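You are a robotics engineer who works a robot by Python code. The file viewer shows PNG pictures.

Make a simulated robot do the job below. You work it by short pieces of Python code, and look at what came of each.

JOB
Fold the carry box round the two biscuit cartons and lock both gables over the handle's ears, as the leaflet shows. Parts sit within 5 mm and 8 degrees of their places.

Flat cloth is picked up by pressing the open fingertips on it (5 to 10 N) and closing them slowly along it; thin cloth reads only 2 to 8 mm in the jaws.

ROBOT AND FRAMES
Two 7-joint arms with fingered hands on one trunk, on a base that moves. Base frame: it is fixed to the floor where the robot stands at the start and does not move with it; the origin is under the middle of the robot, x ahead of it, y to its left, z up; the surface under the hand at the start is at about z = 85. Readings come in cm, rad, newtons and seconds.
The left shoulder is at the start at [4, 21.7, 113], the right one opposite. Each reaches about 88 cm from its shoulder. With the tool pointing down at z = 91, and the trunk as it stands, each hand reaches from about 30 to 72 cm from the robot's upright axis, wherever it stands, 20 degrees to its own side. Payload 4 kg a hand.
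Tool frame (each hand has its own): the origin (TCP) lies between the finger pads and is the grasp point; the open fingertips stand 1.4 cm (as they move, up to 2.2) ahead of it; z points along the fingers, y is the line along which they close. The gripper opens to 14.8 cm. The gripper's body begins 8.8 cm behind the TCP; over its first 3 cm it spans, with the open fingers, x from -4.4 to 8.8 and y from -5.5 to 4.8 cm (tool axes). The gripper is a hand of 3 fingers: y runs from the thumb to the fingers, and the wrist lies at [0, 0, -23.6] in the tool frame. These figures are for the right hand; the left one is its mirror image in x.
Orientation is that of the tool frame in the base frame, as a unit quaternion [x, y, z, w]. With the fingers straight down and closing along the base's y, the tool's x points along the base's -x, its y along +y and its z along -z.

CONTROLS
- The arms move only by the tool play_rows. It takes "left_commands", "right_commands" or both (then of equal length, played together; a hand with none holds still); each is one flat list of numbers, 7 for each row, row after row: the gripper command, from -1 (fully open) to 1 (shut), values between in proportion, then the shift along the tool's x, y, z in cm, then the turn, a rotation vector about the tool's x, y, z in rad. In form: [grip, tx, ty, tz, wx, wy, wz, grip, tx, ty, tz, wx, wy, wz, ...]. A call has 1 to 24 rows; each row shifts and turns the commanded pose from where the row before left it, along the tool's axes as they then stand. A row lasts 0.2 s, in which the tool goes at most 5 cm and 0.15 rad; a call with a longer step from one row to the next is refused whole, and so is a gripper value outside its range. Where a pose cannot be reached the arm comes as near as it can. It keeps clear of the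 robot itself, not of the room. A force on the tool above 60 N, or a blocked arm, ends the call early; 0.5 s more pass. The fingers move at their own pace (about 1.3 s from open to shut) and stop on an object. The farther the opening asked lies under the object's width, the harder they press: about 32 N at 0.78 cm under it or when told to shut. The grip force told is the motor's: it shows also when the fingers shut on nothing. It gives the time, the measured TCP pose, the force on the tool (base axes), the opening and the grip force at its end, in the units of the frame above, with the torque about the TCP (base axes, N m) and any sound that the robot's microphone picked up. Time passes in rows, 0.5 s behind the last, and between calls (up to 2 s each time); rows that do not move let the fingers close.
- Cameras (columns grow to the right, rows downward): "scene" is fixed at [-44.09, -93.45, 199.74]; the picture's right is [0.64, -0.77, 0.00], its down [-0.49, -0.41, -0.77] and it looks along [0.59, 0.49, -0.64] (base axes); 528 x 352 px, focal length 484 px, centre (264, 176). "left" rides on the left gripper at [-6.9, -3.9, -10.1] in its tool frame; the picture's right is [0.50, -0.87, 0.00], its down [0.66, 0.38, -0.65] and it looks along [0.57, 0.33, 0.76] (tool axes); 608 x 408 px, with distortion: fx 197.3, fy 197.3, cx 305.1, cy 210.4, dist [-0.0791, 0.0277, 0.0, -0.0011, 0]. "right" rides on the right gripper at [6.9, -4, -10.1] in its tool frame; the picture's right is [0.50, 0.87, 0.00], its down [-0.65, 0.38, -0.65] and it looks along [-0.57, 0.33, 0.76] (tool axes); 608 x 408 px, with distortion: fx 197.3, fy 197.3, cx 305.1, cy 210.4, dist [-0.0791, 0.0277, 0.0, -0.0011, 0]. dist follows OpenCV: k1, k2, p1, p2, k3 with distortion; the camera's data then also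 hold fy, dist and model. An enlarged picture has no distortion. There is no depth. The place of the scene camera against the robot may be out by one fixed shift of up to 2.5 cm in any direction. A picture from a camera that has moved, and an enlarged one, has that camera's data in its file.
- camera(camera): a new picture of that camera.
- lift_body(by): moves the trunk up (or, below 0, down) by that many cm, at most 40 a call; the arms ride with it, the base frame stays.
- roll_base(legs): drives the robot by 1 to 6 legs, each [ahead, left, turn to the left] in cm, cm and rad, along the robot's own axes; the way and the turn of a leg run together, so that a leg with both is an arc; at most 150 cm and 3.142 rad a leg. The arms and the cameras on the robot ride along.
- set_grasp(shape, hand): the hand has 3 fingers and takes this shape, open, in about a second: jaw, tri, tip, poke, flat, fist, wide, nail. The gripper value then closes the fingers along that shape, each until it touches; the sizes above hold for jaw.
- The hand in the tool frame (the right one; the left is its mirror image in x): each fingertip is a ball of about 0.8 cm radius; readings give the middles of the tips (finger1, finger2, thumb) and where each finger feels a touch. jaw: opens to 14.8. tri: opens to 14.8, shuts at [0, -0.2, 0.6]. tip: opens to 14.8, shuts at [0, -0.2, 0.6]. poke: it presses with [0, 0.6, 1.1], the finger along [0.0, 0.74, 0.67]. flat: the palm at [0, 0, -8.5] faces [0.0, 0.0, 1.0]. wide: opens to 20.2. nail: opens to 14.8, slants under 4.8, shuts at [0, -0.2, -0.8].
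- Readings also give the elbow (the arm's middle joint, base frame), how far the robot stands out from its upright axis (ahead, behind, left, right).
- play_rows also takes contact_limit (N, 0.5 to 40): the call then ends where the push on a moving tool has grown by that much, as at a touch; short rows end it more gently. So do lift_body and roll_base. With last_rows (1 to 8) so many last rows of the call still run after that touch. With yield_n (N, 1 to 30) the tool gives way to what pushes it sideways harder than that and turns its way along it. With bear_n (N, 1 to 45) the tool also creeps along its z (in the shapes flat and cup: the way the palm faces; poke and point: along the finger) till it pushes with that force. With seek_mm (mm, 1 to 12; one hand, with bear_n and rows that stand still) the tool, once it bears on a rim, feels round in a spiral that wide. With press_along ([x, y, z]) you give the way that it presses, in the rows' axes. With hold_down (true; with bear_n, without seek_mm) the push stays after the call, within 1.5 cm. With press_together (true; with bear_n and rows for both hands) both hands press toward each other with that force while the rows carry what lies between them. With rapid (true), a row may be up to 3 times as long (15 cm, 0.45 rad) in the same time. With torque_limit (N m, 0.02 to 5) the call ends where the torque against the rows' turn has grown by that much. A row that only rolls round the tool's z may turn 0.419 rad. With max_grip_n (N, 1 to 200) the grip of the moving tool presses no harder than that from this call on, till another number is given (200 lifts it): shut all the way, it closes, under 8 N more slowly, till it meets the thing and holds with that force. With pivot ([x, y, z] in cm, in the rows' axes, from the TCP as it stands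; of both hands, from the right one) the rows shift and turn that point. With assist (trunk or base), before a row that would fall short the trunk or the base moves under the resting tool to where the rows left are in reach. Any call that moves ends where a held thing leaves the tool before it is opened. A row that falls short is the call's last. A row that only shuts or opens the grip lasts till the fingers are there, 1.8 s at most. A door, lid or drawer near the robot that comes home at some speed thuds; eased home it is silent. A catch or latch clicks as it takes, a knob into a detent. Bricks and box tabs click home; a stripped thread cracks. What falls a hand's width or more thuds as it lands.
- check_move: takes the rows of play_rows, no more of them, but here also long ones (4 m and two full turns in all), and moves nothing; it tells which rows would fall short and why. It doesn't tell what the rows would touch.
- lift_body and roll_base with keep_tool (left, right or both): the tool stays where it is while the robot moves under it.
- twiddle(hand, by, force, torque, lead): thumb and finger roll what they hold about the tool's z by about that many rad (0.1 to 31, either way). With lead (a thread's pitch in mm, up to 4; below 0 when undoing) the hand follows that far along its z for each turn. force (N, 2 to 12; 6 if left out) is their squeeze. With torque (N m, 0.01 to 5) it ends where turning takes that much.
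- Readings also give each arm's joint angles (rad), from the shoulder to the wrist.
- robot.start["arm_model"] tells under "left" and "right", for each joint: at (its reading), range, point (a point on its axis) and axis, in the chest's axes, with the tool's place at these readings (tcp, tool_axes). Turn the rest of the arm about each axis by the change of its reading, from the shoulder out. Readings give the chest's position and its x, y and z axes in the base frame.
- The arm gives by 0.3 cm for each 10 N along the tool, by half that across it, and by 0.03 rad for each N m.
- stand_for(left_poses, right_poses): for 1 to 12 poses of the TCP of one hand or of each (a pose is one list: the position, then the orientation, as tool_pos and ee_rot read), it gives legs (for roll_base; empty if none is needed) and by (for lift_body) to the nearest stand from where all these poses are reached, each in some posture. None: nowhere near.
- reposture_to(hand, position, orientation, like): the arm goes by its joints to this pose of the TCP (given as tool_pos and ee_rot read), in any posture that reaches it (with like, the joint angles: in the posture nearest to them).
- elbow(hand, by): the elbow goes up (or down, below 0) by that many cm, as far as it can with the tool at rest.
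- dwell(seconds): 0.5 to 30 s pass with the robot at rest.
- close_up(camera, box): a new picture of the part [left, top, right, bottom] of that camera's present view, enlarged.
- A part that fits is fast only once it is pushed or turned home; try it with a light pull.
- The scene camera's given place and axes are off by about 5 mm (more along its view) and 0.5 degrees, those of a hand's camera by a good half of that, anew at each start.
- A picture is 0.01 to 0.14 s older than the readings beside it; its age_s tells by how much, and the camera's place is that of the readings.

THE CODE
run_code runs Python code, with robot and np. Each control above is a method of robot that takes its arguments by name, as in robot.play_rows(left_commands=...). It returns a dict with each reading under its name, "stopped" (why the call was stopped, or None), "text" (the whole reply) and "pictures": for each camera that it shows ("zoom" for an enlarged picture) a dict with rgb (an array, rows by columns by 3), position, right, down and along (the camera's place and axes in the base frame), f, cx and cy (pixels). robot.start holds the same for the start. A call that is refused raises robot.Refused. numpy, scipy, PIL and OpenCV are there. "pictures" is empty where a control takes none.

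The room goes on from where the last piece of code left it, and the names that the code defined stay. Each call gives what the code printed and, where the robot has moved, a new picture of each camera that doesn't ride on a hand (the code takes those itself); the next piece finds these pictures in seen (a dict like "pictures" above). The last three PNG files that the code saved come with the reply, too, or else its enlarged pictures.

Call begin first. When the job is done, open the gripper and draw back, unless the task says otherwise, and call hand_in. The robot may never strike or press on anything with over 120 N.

Request:
begin()

```text
The code runs in /workdir/runs/start0.
time_s: 0.0
left_tool_pos: [40.45, 36.06, 109.1]
left_ee_rot: [0.0, 1.0, 0.0, -0.001]
left_wrist_force: [0.3, -0.8, 0.8]
left_moment: [0.03, 0.01, 0.02]
left_grip_width: 14.8
left_grip_force: 0.1
left_shape: jaw
left_fingertips: [[-7.1, 4.1, 0.62], [7.18, 4.11, 0.63], [0.02, -8.17, 0.61]]
left_joint angles: [2.321, 1.091, -1.906, 1.869, -1.96, 2.251, -1.611]
left_elbow: [19.17, 52.7, 125.55]
right_tool_pos: [40.3, -33.05, 112.29]
right_ee_rot: [0.001, 1.0, 0.0, -0.001]
right_wrist_force: [0.2, -0.4, -0.2]
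right_moment: [0.03, 0.01, 0.04]
right_grip_width: 14.8
right_grip_force: 0.0
right_shape: jaw
right_fingertips: [[7.12, 4.1, 0.61], [-7.13, 4.1, 0.66], [-0.01, -8.13, 0.64]]
right_joint angles: [-0.229, 2.557, 0.243, 1.843, -1.084, 1.494, 1.504]
right_elbow: [13.41, -41.39, 142.5]
trunk travel left (down, up): [-30.0, 20.6]
robot x, y, heading: [-0.05, -0.06, 0.002]
stands out: [49.9, 27.6, 60.2, 48.7]
chest position: [0.38, -0.0, 112.84]
chest axes: [[1.0, 0.0, -0.0033], [0.0, 1.0, -0.0004], [0.0033, 0.0004, 1.0]]
at 0 s; pictures: scene
```

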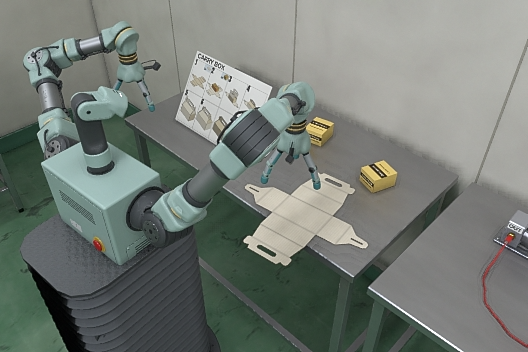

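```python
from PIL import Image
import cv2
def save(p,name,scale=1):
    im=Image.fromarray(np.asarray(p['rgb']).astype(np.uint8))
    if scale!=1: im=im.resize((int(im.width*scale),int(im.height*scale)),Image.LANCZOS)
    im.save(name)
print(robot.start.keys())
r=robot.close_up(camera='scene',box=[165,40,285,150]); print(r['text']); save(r['pictures']['zoom'],'a.png')
l=robot.camera(camera='left'); print(l['text']); save(l['pictures']['left'],'l.png',2)
rr=robot.camera(camera='right'); save(rr['pictures']['right'],'r.png',2)
print({k:v for k,v in l['pictures']['left'].items() if k!='rgb'})
print(robot.start['arm_model'])
```

```text
dict_keys(['stopped', 'text', 'time_s', 'left_tool_pos', 'left_ee_rot', 'left_wrist_force', 'left_moment', 'left_grip_width', 'left_grip_force', 'left_shape', 'left_fingertips', 'left_joint angles', 'left_elbow', 'right_tool_pos', 'right_ee_rot', 'right_wrist_force', 'right_moment', 'right_grip_width', 'right_grip_force', 'right_shape', 'right_fingertips', 'right_joint angles', 'right_elbow', 'trunk travel left (down, up)', 'robot x, y, heading', 'stands out', 'chest position', 'chest axes', 'pictures', 'arm_model'])
3.20 times; it has an f, cx and cy of its own
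taken
{'position': array([ 47.21,  32.19, 119.31]), 'right': array([-0.4997, -0.8662,  0.0014]), 'down': array([-0.6547,  0.3787,  0.6541]), 'along': array([-0.5672,  0.3259, -0.7564]), 'f': 197.3, 'cx': 305.1, 'cy': 210.4, 'fy': 197.3, 'dist': array([-0.0791,  0.0277,  0.    , -0.0011,  0.    ]), 'model': 'radial', 'age_s': 0.037}
{'left': {'at': [2.32164, 1.08996, -1.9052, 1.86907, -1.96, 2.25235, -1.61059], 'range': [[-1.15192, 2.96706], [-0.40143, 2.56563], [-2.56563, 2.56563], [0.03491, 2.51327], [-2.86234, 2.86234], [-2.86234, 2.86234], [-3.00197, 3.00197]], 'point': [[3.63, 14.6, 0.1], [3.63, 21.61, 0.1], [7.32, 31.32, 3.58], [18.45, 52.67, 12.69], [26.37, 48.81, 15.9], [39.57, 36.0, 20.17], [39.61, 36.0, 14.67]], 'axis': [[0.0, -1.0, -0.0004], [-0.6847, -0.0003, 0.7288], [-0.3371, -0.8865, -0.317], [0.4347, 0.1521, -0.8876], [-0.6992, 0.6783, -0.2262], [-0.0378, 0.8652, 0.5], [-0.0057, 0.0, 1.0]], 'slides': [False, False, False, False, False, False, False], 'tcp': [39.71, 36.0, -3.39], 'tool_axes': [[-1.0, -0.0006, -0.0057], [-0.0006, 1.0, 0.0], [0.0057, 0.0, -1.0]]}, 'right': {'at': [-0.22846, 2.55761, 0.24295, 1.84289, -1.08298, 1.49383, 1.50378], 'range': [[-1.15192, 2.96706], [-0.40143, 2.56563], [-2.56563, 2.56563], [0.03491, 2.51327], [-2.86234, 2.86234], [-2.86234, 2.86234], [-3.00197, 3.00197]], 'point': [[3.63, -14.69, 0.09], [3.63, -21.7, 0.09], [5.67, -27.75, 8.99], [13.36, -41.24, 29.52], [22.6, -39.64, 29.11], [39.41, -33.19, 23.4], [39.44, -33.19, 17.9]], 'axis': [[0.0, -1.0, -0.0004], [-0.9748, -0.0001, 0.2233], [0.1863, -0.5516, 0.813], [-0.115, 0.8096, 0.5756], [0.8898, 0.3416, -0.3026], [0.0606, 0.8646, -0.4989], [0.0054, 0.0011, -1.0]], 'slides': [False, False, False, False, False, False, False], 'tcp': [39.54, -33.16, -0.17], 'tool_axes': [[-1.0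, -0.0002, -0.0054], [-0.0002, 1.0, 0.0011], [0.0054, 0.0011, -1.0]]}}
at 0 s; pictures: a.png, l.png, r.png
```

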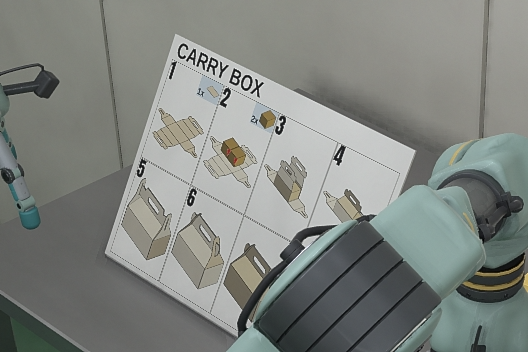

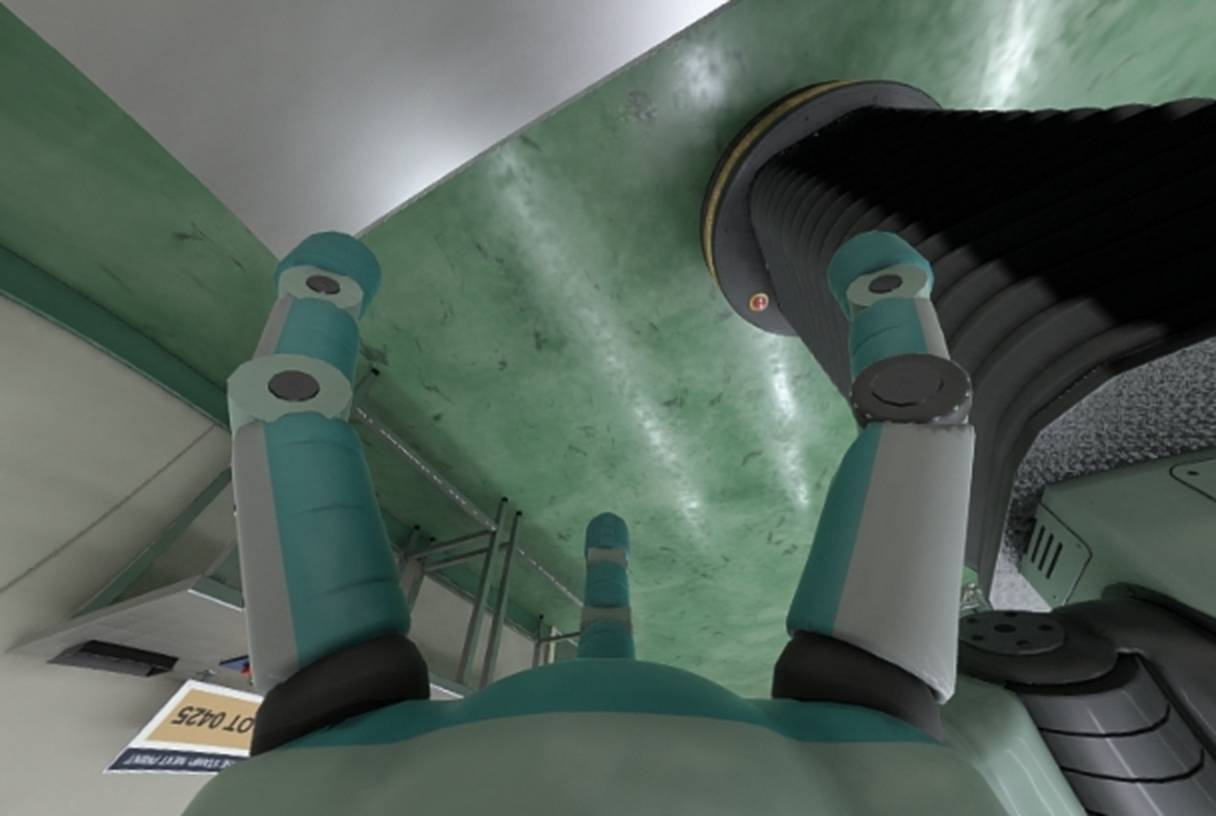

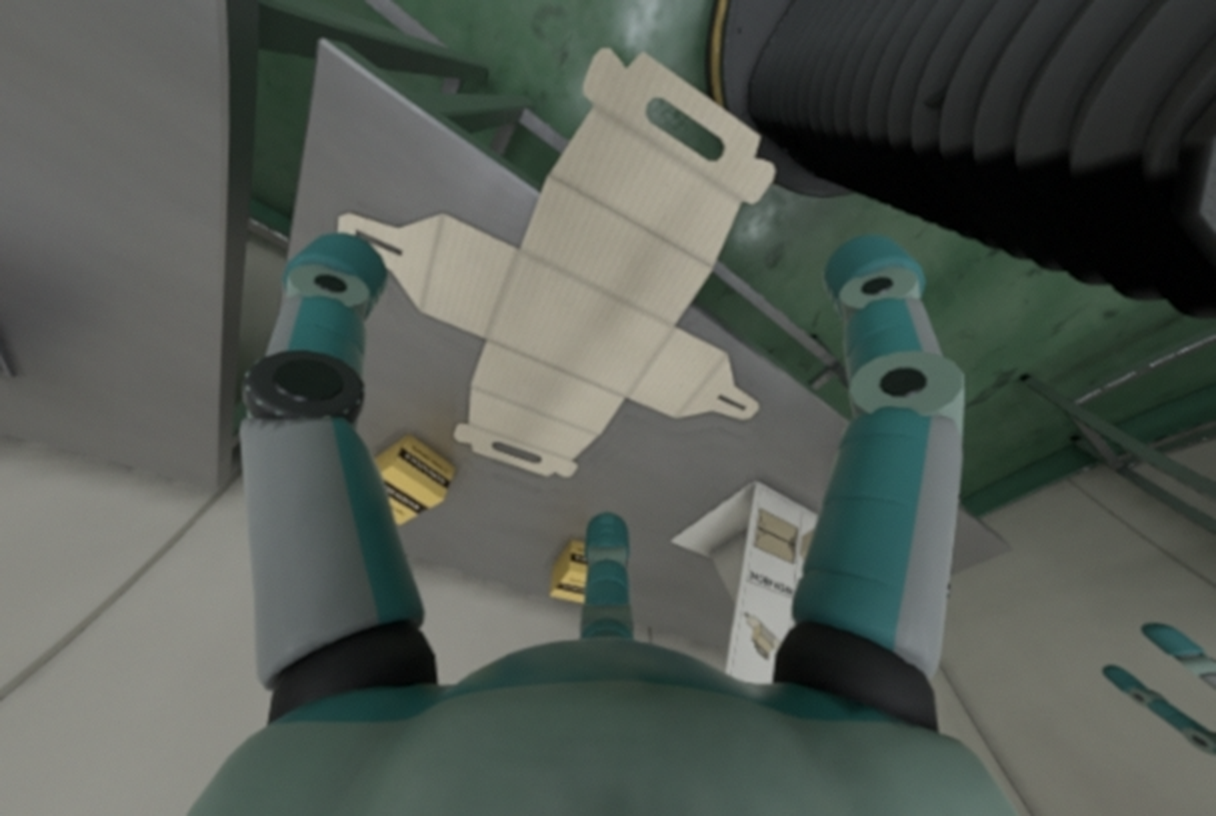

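```python
from scipy.spatial.transform import Rotation as Rot, Slerp
np.set_printoptions(precision=2,suppress=True,linewidth=150)
S=dict(robot.start)
def upd(r):
    for k,v in r.items():
        if k not in('pictures',): S[k]=v
    return r
def pose(h): return np.array(S[h+'_tool_pos'],float), Rot.from_quat(S[h+'_ee_rot'])
def ray(p,uv):
    uv=np.array(uv,float)
    fy=p.get('fy',p['f'])
    if p.get('dist') is not None and np.any(np.array(p['dist'])!=0):
        K=np.array([[p['f'],0,p['cx']],[0,fy,p['cy']],[0,0,1.]])
        xy=cv2.undistortPointsIter(uv.reshape(1,1,2),K,np.array(p['dist'],float),None,None,(3,50,1e-9)).ravel()
    else: xy=np.array([(uv[0]-p['cx'])/p['f'],(uv[1]-p['cy'])/fy])
    d=np.array(p['right'])*xy[0]+np.array(p['down'])*xy[1]+np.array(p['along'])
    return np.array(p['position'],float),d/np.linalg.norm(d)
def onz(p,uv,z):
    o,d=ray(p,uv); return o+d*(z-o[2])/d[2]
def proj(p,X):
    X=np.atleast_2d(np.array(X,float))-np.array(p['position'])
    x=X@np.array(p['right']);y=X@np.array(p['down']);z=X@np.array(p['along'])
    x=x/z;y=y/z
    if p.get('dist') is not None:
        k1,k2,p1,p2,k3=p['dist']; r2=x*x+y*y; f=1+k1*r2+k2*r2*r2+k3*r2**3
        x,y=x*f+2*p1*x*y+p2*(r2+2*x*x), y*f+p1*(r2+2*y*y)+2*p2*x*y
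    return np.c_[x*p['f']+p['cx'],y*p.get('fy',p['f'])+p['cy']]
def tri(obs):
    A=np.zeros((3,3));b=np.zeros(3)
    for p,uv in obs:
        o,d=ray(p,uv);M=np.eye(3)-np.outer(d,d);A+=M;b+=M@o
    X=np.linalg.solve(A,b)
    return X,[float(np.linalg.norm(np.cross(X-ray(p,uv)[0],ray(p,uv)[1]))) for p,uv in obs]
def cam(c,name=None,scale=2):
    p=robot.camera(camera=c)['pictures'][c]
    if name: save(p,name,scale)
    return p
def zoom(c,box,name=None,scale=2):
    p=robot.close_up(camera=c,box=[int(b) for b in box])['pictures']['zoom']
    if name: save(p,name,scale)
    return p
P0r=rr['pictures']['right']
z1=zoom('scene',[230,160,380,270],'a.png')
z2=zoom('scene',[295,105,415,205],'b.png')
z3=zoom('scene',[170,50,260,140],'c.png')
for z in (z1,z2,z3): print({k:v for k,v in z.items() if k!='rgb'},z['rgb'].shape)
```

```text
{'position': array([-44.09, -93.45, 199.74]), 'right': array([ 0.64, -0.77,  0.  ]), 'down': array([-0.49, -0.41, -0.77]), 'along': array([ 0.59,  0.49, -0.64]), 'f': 1547.4, 'cx': 132.8, 'cy': 51.2, 'age_s': 0.051} (352, 528, 3)
{'position': array([-44.09, -93.45, 199.74]), 'right': array([ 0.64, -0.77,  0.  ]), 'down': array([-0.49, -0.41, -0.77]), 'along': array([ 0.59,  0.49, -0.64]), 'f': 1702.1, 'cx': -56.3, 'cy': 249.9, 'age_s': 0.051} (352, 528, 3)
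{'position': array([-44.09, -93.45, 199.74]), 'right': array([ 0.64, -0.77,  0.  ]), 'down': array([-0.49, -0.41, -0.77]), 'along': array([ 0.59,  0.49, -0.64]), 'f': 1891.2, 'cx': 455.6, 'cy': 492.8, 'age_s': 0.051} (352, 528, 3)
at 0 s; pictures: a.png, b.png, c.png
```

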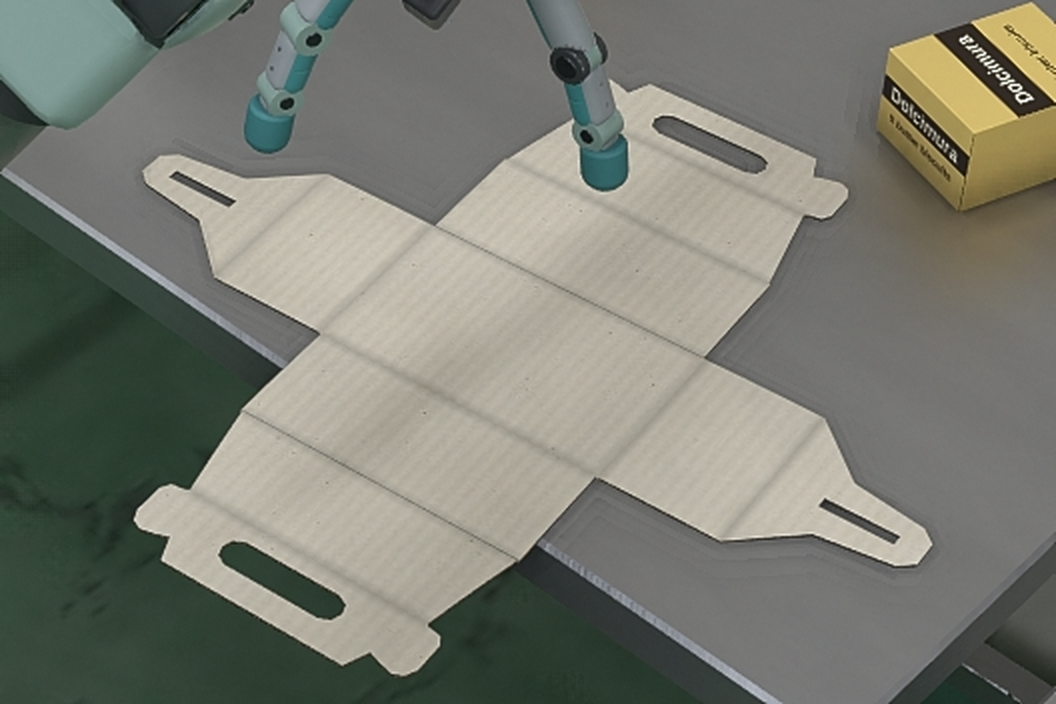

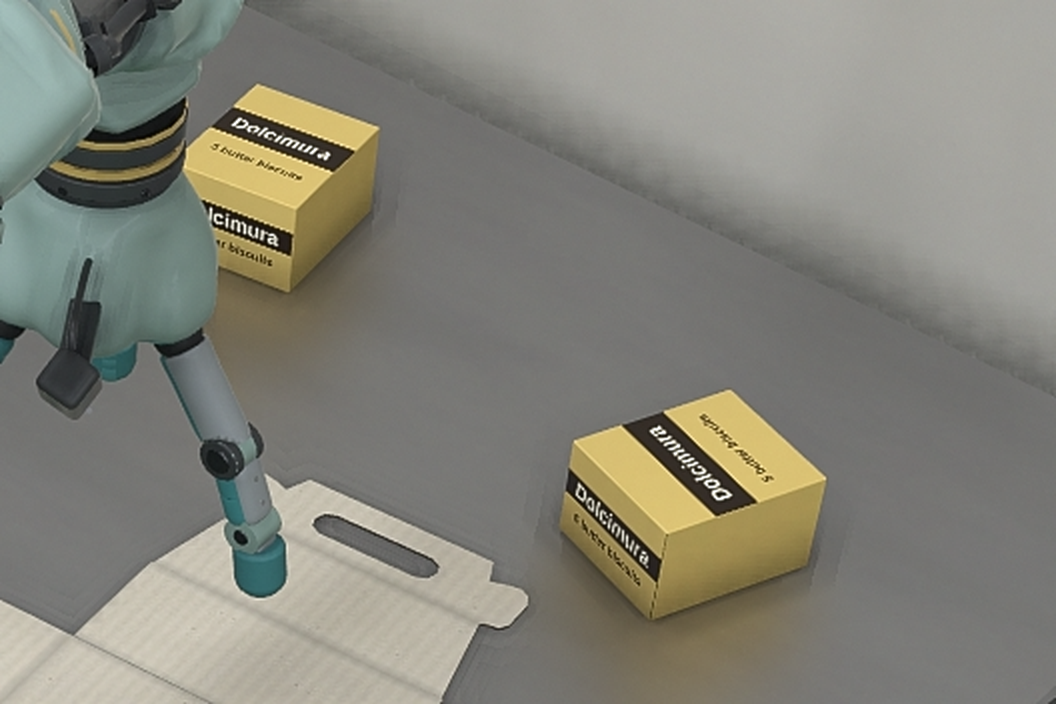

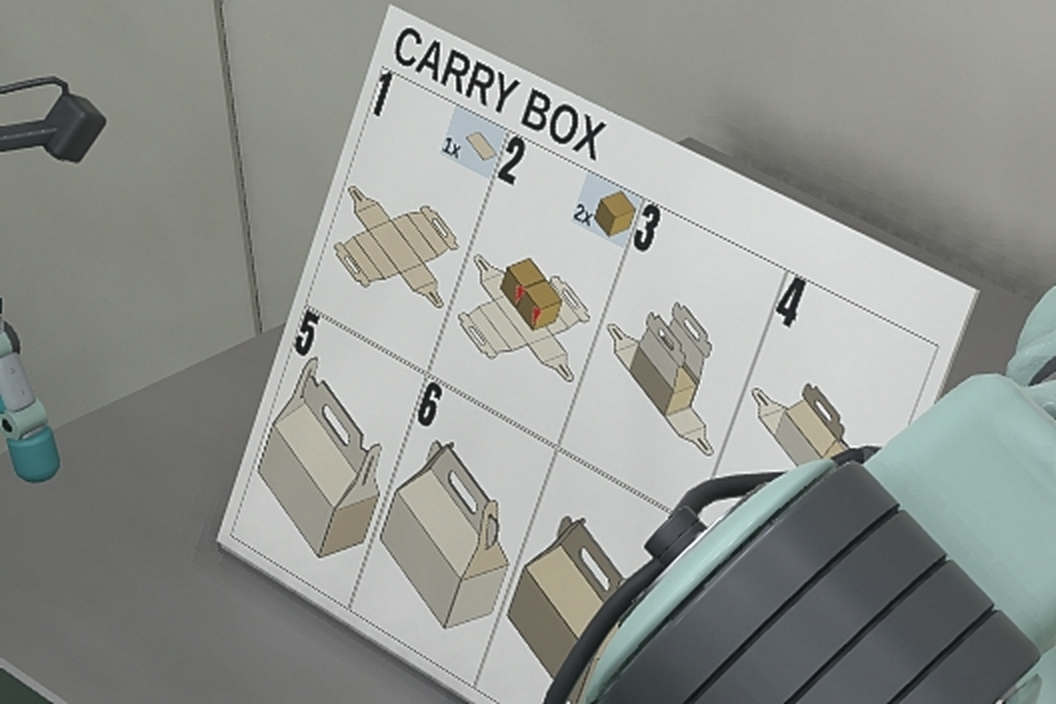

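```python
pts={'baseNL':(321,334),'baseFL':(436,225),'baseFR':(706,357),'baseNR':(597,477),
'nearwallL':(243,409),'nearwallR':(519,561),'nearroofL':(190,490),'nearroofR':(428,624),'nearTopL':(162,560),'nearTopR':(343,665),
'farwallL':(505,160),'farwallR':(770,285),'farroofR':(803,216),'farTopL':(650,85),'farTopR':(816,159),
'LendN':(215,277),'LendF':(329,175),'Ltip':(150,165),'RendN':(722,541),'RendF':(825,419),'Rtip':(927,557),'Rslot0':(823,502),'Rslot1':(897,540),
'tabledge0':(3,170),'tabledge1':(540,541),'tabledge2':(780,703),'tabR0':(1055,535),'tabR1':(887,703)}
for k,v in pts.items(): print(k,onz(z1,np.array(v)/2,85.1))
for k,v in {'c1 b0':(654,619),'c1 b1':(809,566),'c1 b2':(561,526),'c2 b0':(289,292),'c2 b1':(373,208)}.items(): print(k,onz(z2,np.array(v)/2,85))
for h in (6,6.5,7):
  print(h,[onz(z2,np.array(v)/2,85+h) for v in [(666,534),(826,478),(731,391),(574,442),(297,208),(380,127),(259,85)]])
print([onz(z3,np.array(v)/2,85) for v in [(218,545),(440,690)]])
```

```text
baseNL [ 48.47 -19.79  85.1 ]
baseFL [ 59.23 -19.21  85.1 ]
baseFR [ 60.13 -36.42  85.1 ]
baseNR [ 49.39 -37.01  85.1 ]
nearwallL [ 41.57 -20.2   85.1 ]
nearwallR [ 42.32 -37.33  85.1 ]
nearroofL [ 35.53 -21.83  85.1 ]
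nearroofR [ 36.27 -36.36  85.1 ]
nearTopL [ 31.12 -23.84  85.1 ]
nearTopR [ 31.68 -34.81  85.1 ]
farwallL [ 66.09 -18.86  85.1 ]
farwallR [ 66.98 -35.99  85.1 ]
farroofR [ 72.87 -34.35  85.1 ]
farTopL [ 76.88 -21.36  85.1 ]
farTopR [ 77.46 -32.31  85.1 ]
LendN [ 48.21 -12.59  85.1 ]
LendF [ 58.7  -12.04  85.1 ]
Ltip [52.88 -3.75 85.1 ]
RendN [ 49.82 -44.24  85.1 ]
RendF [ 60.27 -43.66  85.1 ]
Rtip [ 55.41 -52.56  85.1 ]
Rslot0 [ 55.26 -46.67  85.1 ]
Rslot1 [ 55.43 -50.84  85.1 ]
tabledge0 [47.24  2.32 85.1 ]
tabledge1 [ 44.05 -37.34  85.1 ]
tabledge2 [ 43.06 -51.96  85.1 ]
tabR0 [ 60.74 -56.67  85.1 ]
tabR1 [ 46.28 -55.81  85.1 ]
c1 b0 [ 79.03 -40.85  85.  ]
c1 b1 [ 87.73 -44.89  85.  ]
c1 b2 [ 82.3  -33.44  85.  ]
c2 b0 [ 90.15 -10.79  85.  ]
c2 b1 [100.16  -9.82  85.  ]
6 [array([ 78.48, -40.86,  91.  ]), array([ 87.46, -44.82,  91.  ]), array([ 90.71, -37.64,  91.  ]), array([ 81.83, -33.6 ,  91.  ]), array([ 89.9 , -10.95,  91.  ]), array([99.65, -9.98, 91.  ]), array([98.81, -2.11, 91.  ])]
6.5 [array([ 77.92, -41.1 ,  91.5 ]), array([ 86.86, -45.05,  91.5 ]), array([ 90.09, -37.9 ,  91.5 ]), array([ 81.25, -33.88,  91.5 ]), array([ 89.29, -11.33,  91.5 ]), array([ 98.99, -10.37,  91.5 ]), array([98.15, -2.53, 91.5 ])]
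7 [array([ 77.36, -41.35,  92.  ]), array([ 86.25, -45.27,  92.  ]), array([ 89.47, -38.16,  92.  ]), array([ 80.67, -34.16,  92.  ]), array([ 88.67, -11.71,  92.  ]), array([ 98.33, -10.75,  92.  ]), array([97.49, -2.95, 92.  ])]
[array([65.93, 48.44, 85.  ]), array([64.07, 29.23, 85.  ])]
at 0 s; pictures: none, as the robot has not moved
```

```python
G={'left':-1.0,'right':-1.0}
def Rax(x=None,y=None,z=None):
    # rotation from two given tool axes (first-named priority z, then y, then x)
    if z is not None:
        z=np.array(z,float);z/=np.linalg.norm(z)
        if y is not None:
            y=np.array(y,float);y=y-z*(y@z);y/=np.linalg.norm(y);x=np.cross(y,z)
        else:
            x=np.array(x,float);x=x-z*(x@z);x/=np.linalg.norm(x);y=np.cross(z,x)
    return Rot.from_matrix(np.c_[x,y,z])
def down(yaw_deg):  # fingers down, tool y at yaw from base +y
    return Rot.from_euler('z',yaw_deg,degrees=True)*Rot.from_quat([0,1,0,0])
def interp(p0,R0,p1,R1,step=4.0,astep=0.13,n=None):
    d=np.linalg.norm(p1-p0);a=(R0.inv()*R1).magnitude()
    if n is None: n=max(1,int(np.ceil(d/step-1e-9)),int(np.ceil(a/astep-1e-9)))
    rv=(R0.inv()*R1).as_rotvec()
    return [(p0+(p1-p0)*(i+1)/n,R0*Rot.from_rotvec(rv*(i+1)/n)) for i in range(n)]
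def rows(p0,R0,path,grips):
    out=[]
    for (p,R),g in zip(path,grips):
        out.append([float(g)]+list(map(float,R0.inv().apply(p-p0)))+list(map(float,(R0.inv()*R).as_rotvec())))
        p0,R0=p,R
    return out
def flat(rs): return [x for r in rs for x in r]
def brief(r,hs=('left','right')):
    s='t=%.1f stopped=%s'%(r['time_s'],r['stopped'])
    for h in hs:
        s+='\n %s pos %s q %s F %s M %s w %.2f gf %.1f'%(h,np.array(r[h+'_tool_pos']),np.round(r[h+'_ee_rot'],3).tolist(),np.array(r[h+'_wrist_force']),np.array(r[h+'_moment']),r[h+'_grip_width'],r[h+'_grip_force'])
    for k in r:
        if 'sound' in k or 'touch' in k or 'heard' in k: s+='\n %s: %s'%(k,r[k])
    print(s)
def play(paths,grips=None,verbose=True,**kw):
    # paths: dict hand-> list of (p,R); equal length
    R_={}
    for h,path in paths.items():
        g=(grips or {}).get(h,G[h])
        if np.isscalar(g): g=[g]*len(path)
        R_[h]=rows(*pose(h),path,g); G[h]=g[-1]
    n=len(next(iter(R_.values())))
    for i in range(0,n,24):
        r=upd(robot.play_rows(**{h+'_commands':flat(R_[h][i:i+24]) for h in R_},**kw))
        if r['stopped']: break
    if verbose: brief(r,tuple(paths))
    return r
def go(h,p=None,R=None,g=None,step=4.0,astep=0.13,verbose=True,**kw):
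    p0,R0=pose(h)
    p=p0 if p is None else np.array(p,float); R=R0 if R is None else R
    return play({h:interp(p0,R0,p,R,step,astep)},None if g is None else {h:g},verbose,**kw)
def check(h,*targets):
    p0,R0=pose(h)
    r=robot.check_move(**{h+'_commands':flat(rows(p0,R0,[(np.array(p,float),R) for p,R in targets],[G[h]]*len(targets)))})
    print(r['text']); return r
CAM={'left':dict(p=np.array([-6.9,-3.9,-10.1]),right=np.array([0.5,-0.866,0]),down=np.array([0.655,0.379,-0.654]),along=np.array([0.567,0.326,0.756])),
     'right':dict(p=np.array([6.9,-4,-10.1]),right=np.array([0.5,0.866,0]),down=np.array([-0.655,0.379,-0.654]),along=np.array([-0.567,0.326,0.756]))}
check('left',([42,30,112],down(150)))
check('left',([42,30,112],down(-150)))
check('left',([42,30,112],down(-90)))
check('right',([45,-55,112],down(0)))
```

```text
every row is in reach
left fingertips at the last pose, as now bent (base frame): [[33.7, 30.0, 111.5], [46.0, 22.9, 111.6], [46.0, 37.1, 111.6]]
left hand would fall short: row 1 (row 1: joint 7 at its end (1 is at the shoulder); short by 2.9 cm and 1.082 rad; another posture of the arm reaches the last pose; with assist the robot looks for a place from which the rows are in reach)
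left fingertips at the last pose, as now bent (base frame): [[37.8, 22.9, 111.5], [50.1, 30.0, 111.6], [37.8, 37.1, 111.5]]
every row is in reach
left fingertips at the last pose, as now bent (base frame): [[46.0, 22.9, 111.6], [46.0, 37.1, 111.6], [33.7, 30.0, 111.5]]
every row is in reach
right fingertips at the last pose, as now bent (base frame): [[37.8, -51.0, 111.6], [52.0, -50.9, 111.6], [44.9, -63.3, 111.6]]
at 0 s; pictures: scene
```

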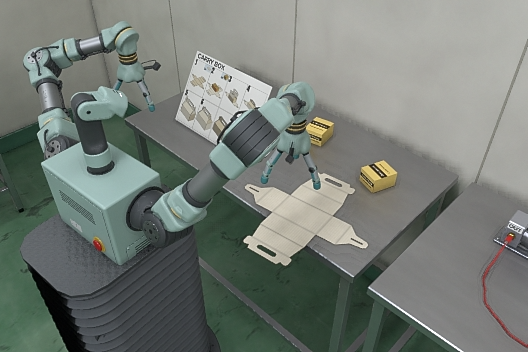

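```python
Rl=Rot.from_euler('z',-23,degrees=True)*Rot.from_euler('y',-105,degrees=True)*down(0)
print(Rl.as_matrix())
check('left',([52,30,114],Rl))
```

```text
[[ 0.24  0.39  0.89]
 [-0.1   0.92 -0.38]
 [-0.97  0.    0.26]]
every row is in reach
left fingertips at the last pose, as now bent (base frame): [[52.3, 34.3, 121.2], [55.7, 32.8, 107.5], [49.2, 22.2, 114.3]]
at 0 s; pictures: scene
```

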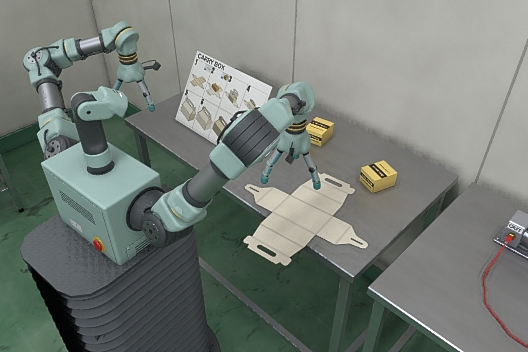

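```python
Rl=Rot.from_euler('z',-23,degrees=True)*Rot.from_euler('y',-95,degrees=True)*down(0)
r=go('left',[54,30,106],Rl)
pl=cam('left','l.png')
```

```text
t=5.4 stopped=None
 left pos [ 53.81  29.96 106.13] q [0.133, 0.662, -0.146, 0.723] F [ 0.6 -0.2  0.5] M [ 0.03 -0.01 -0.01] w 14.80 gf 0.2
at 5 s; pictures: scene, l.png
```

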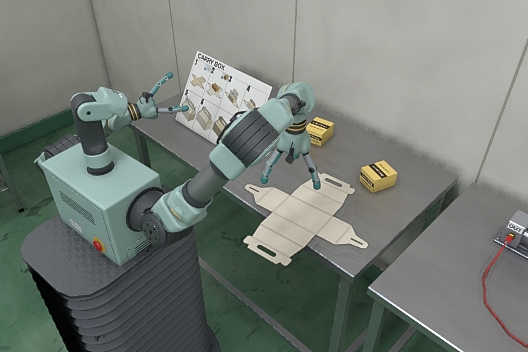

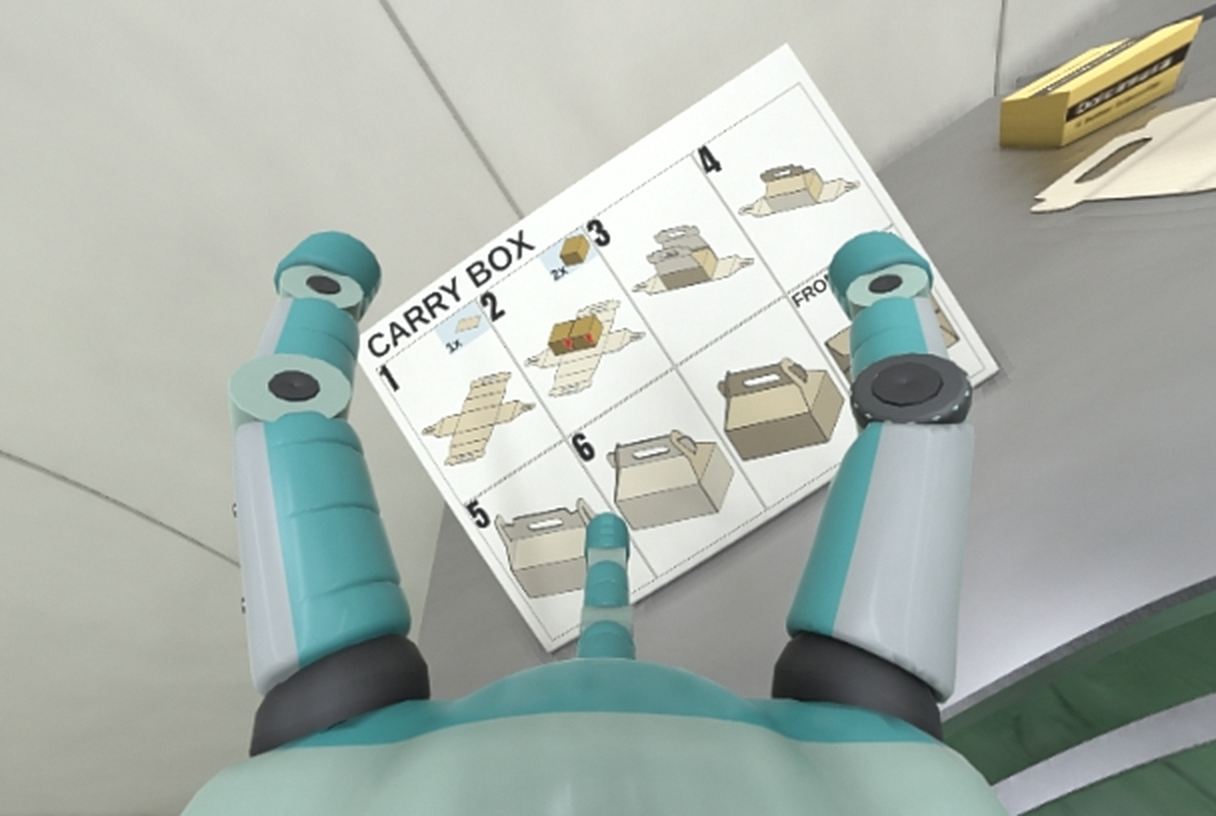

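```python
a=zoom('left',[245,105,345,205],'a.png')
b=zoom('left',[310,70,440,160],'b.png')
c=zoom('left',[225,165,430,300],'c.png')
```

```text
at 5 s; pictures: a.png, b.png, c.png
```

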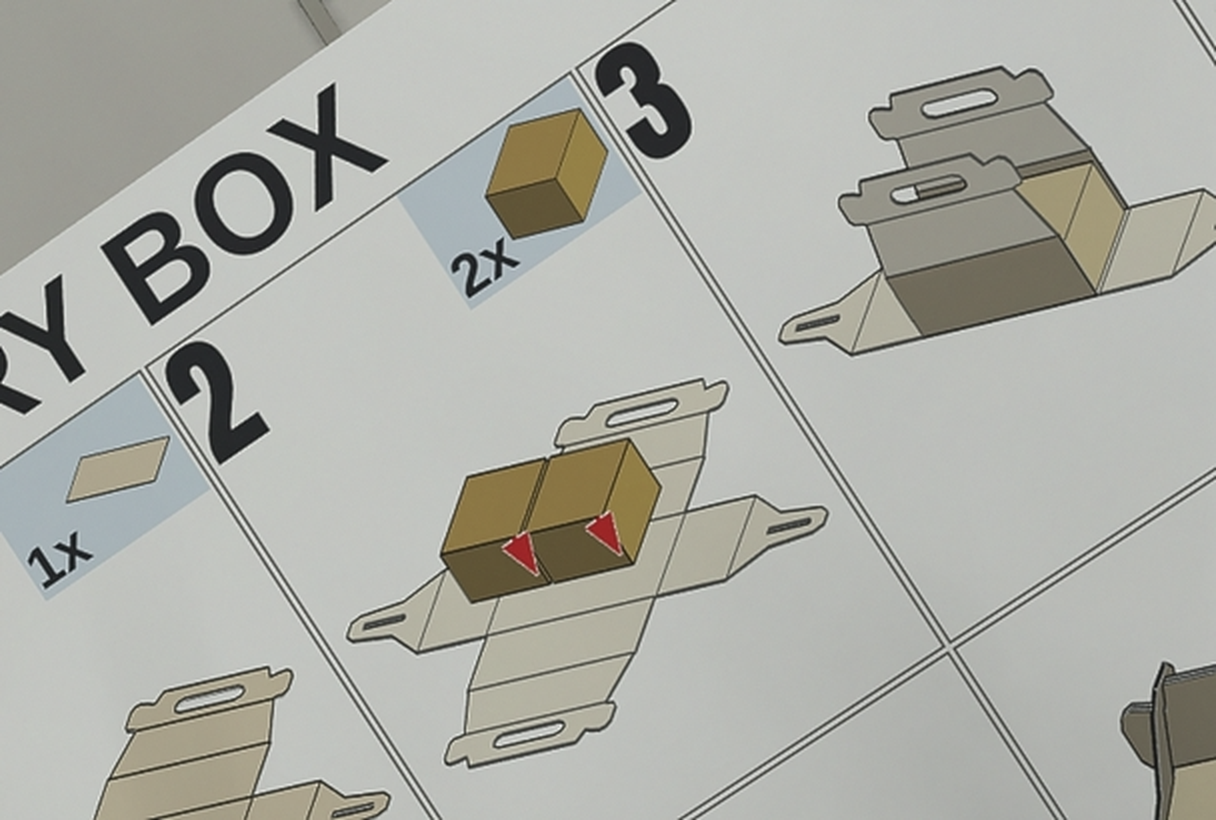

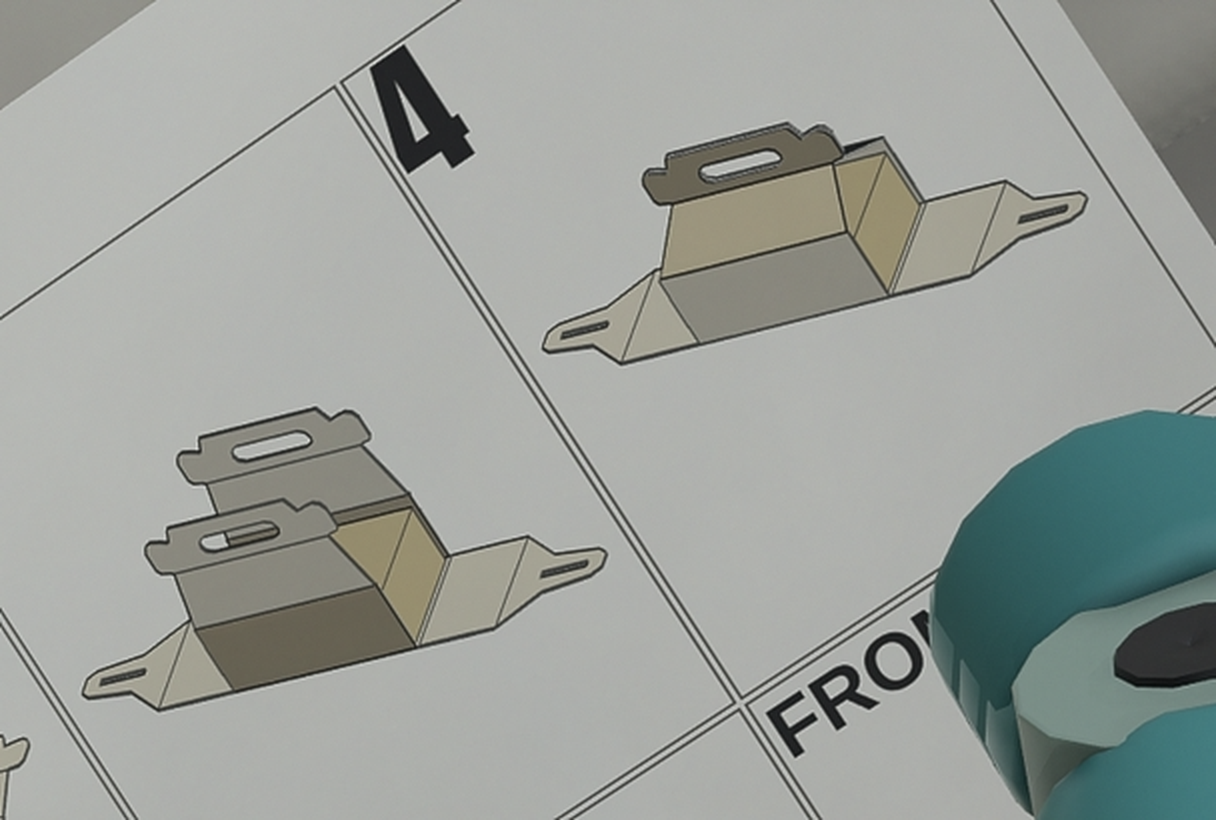

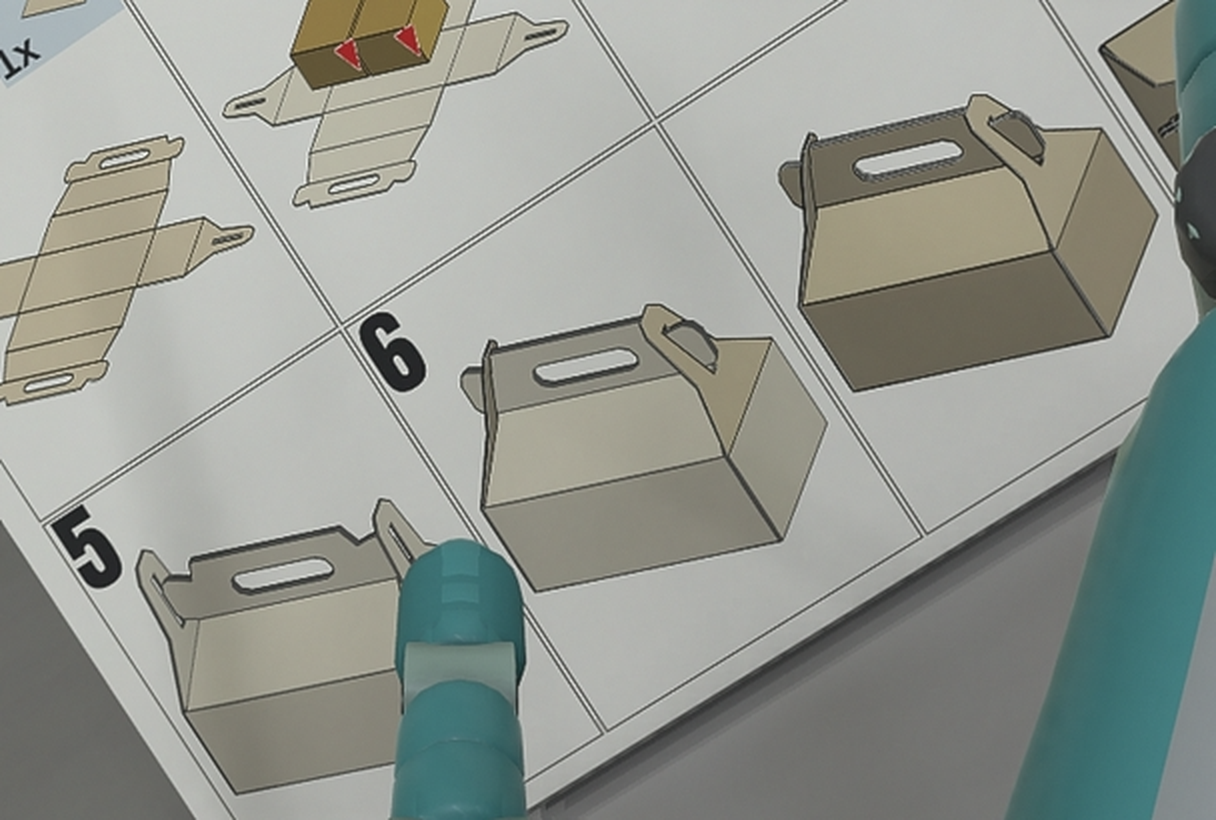

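```python
Rl=Rot.from_euler('z',-35,degrees=True)*Rot.from_euler('y',-95,degrees=True)*down(0)
r=go('left',[54,20,101],Rl)
pl=cam('left','l.png')
uv=proj(pl,[[66,12,90]])[0];print(uv)
a=zoom('left',[uv[0]-70,uv[1]-60,uv[0]+70,uv[1]+40],'a.png')
uv=proj(pl,[[58,-22,85]])[0];print(uv)
b=zoom('left',[uv[0]-100,max(0,uv[1]-70),min(608,uv[0]+100),uv[1]+70],'b.png')
```

```text
t=6.7 stopped=None
 left pos [ 54.01  20.05 100.89] q [0.204, 0.644, -0.224, 0.703] F [-1.4 -0.6  0.7] M [-0.02  0.    0.01] w 14.80 gf 0.2
[342.29 201.57]
[514.45 109.16]
at 7 s; pictures: scene, l.png, a.png, b.png
```

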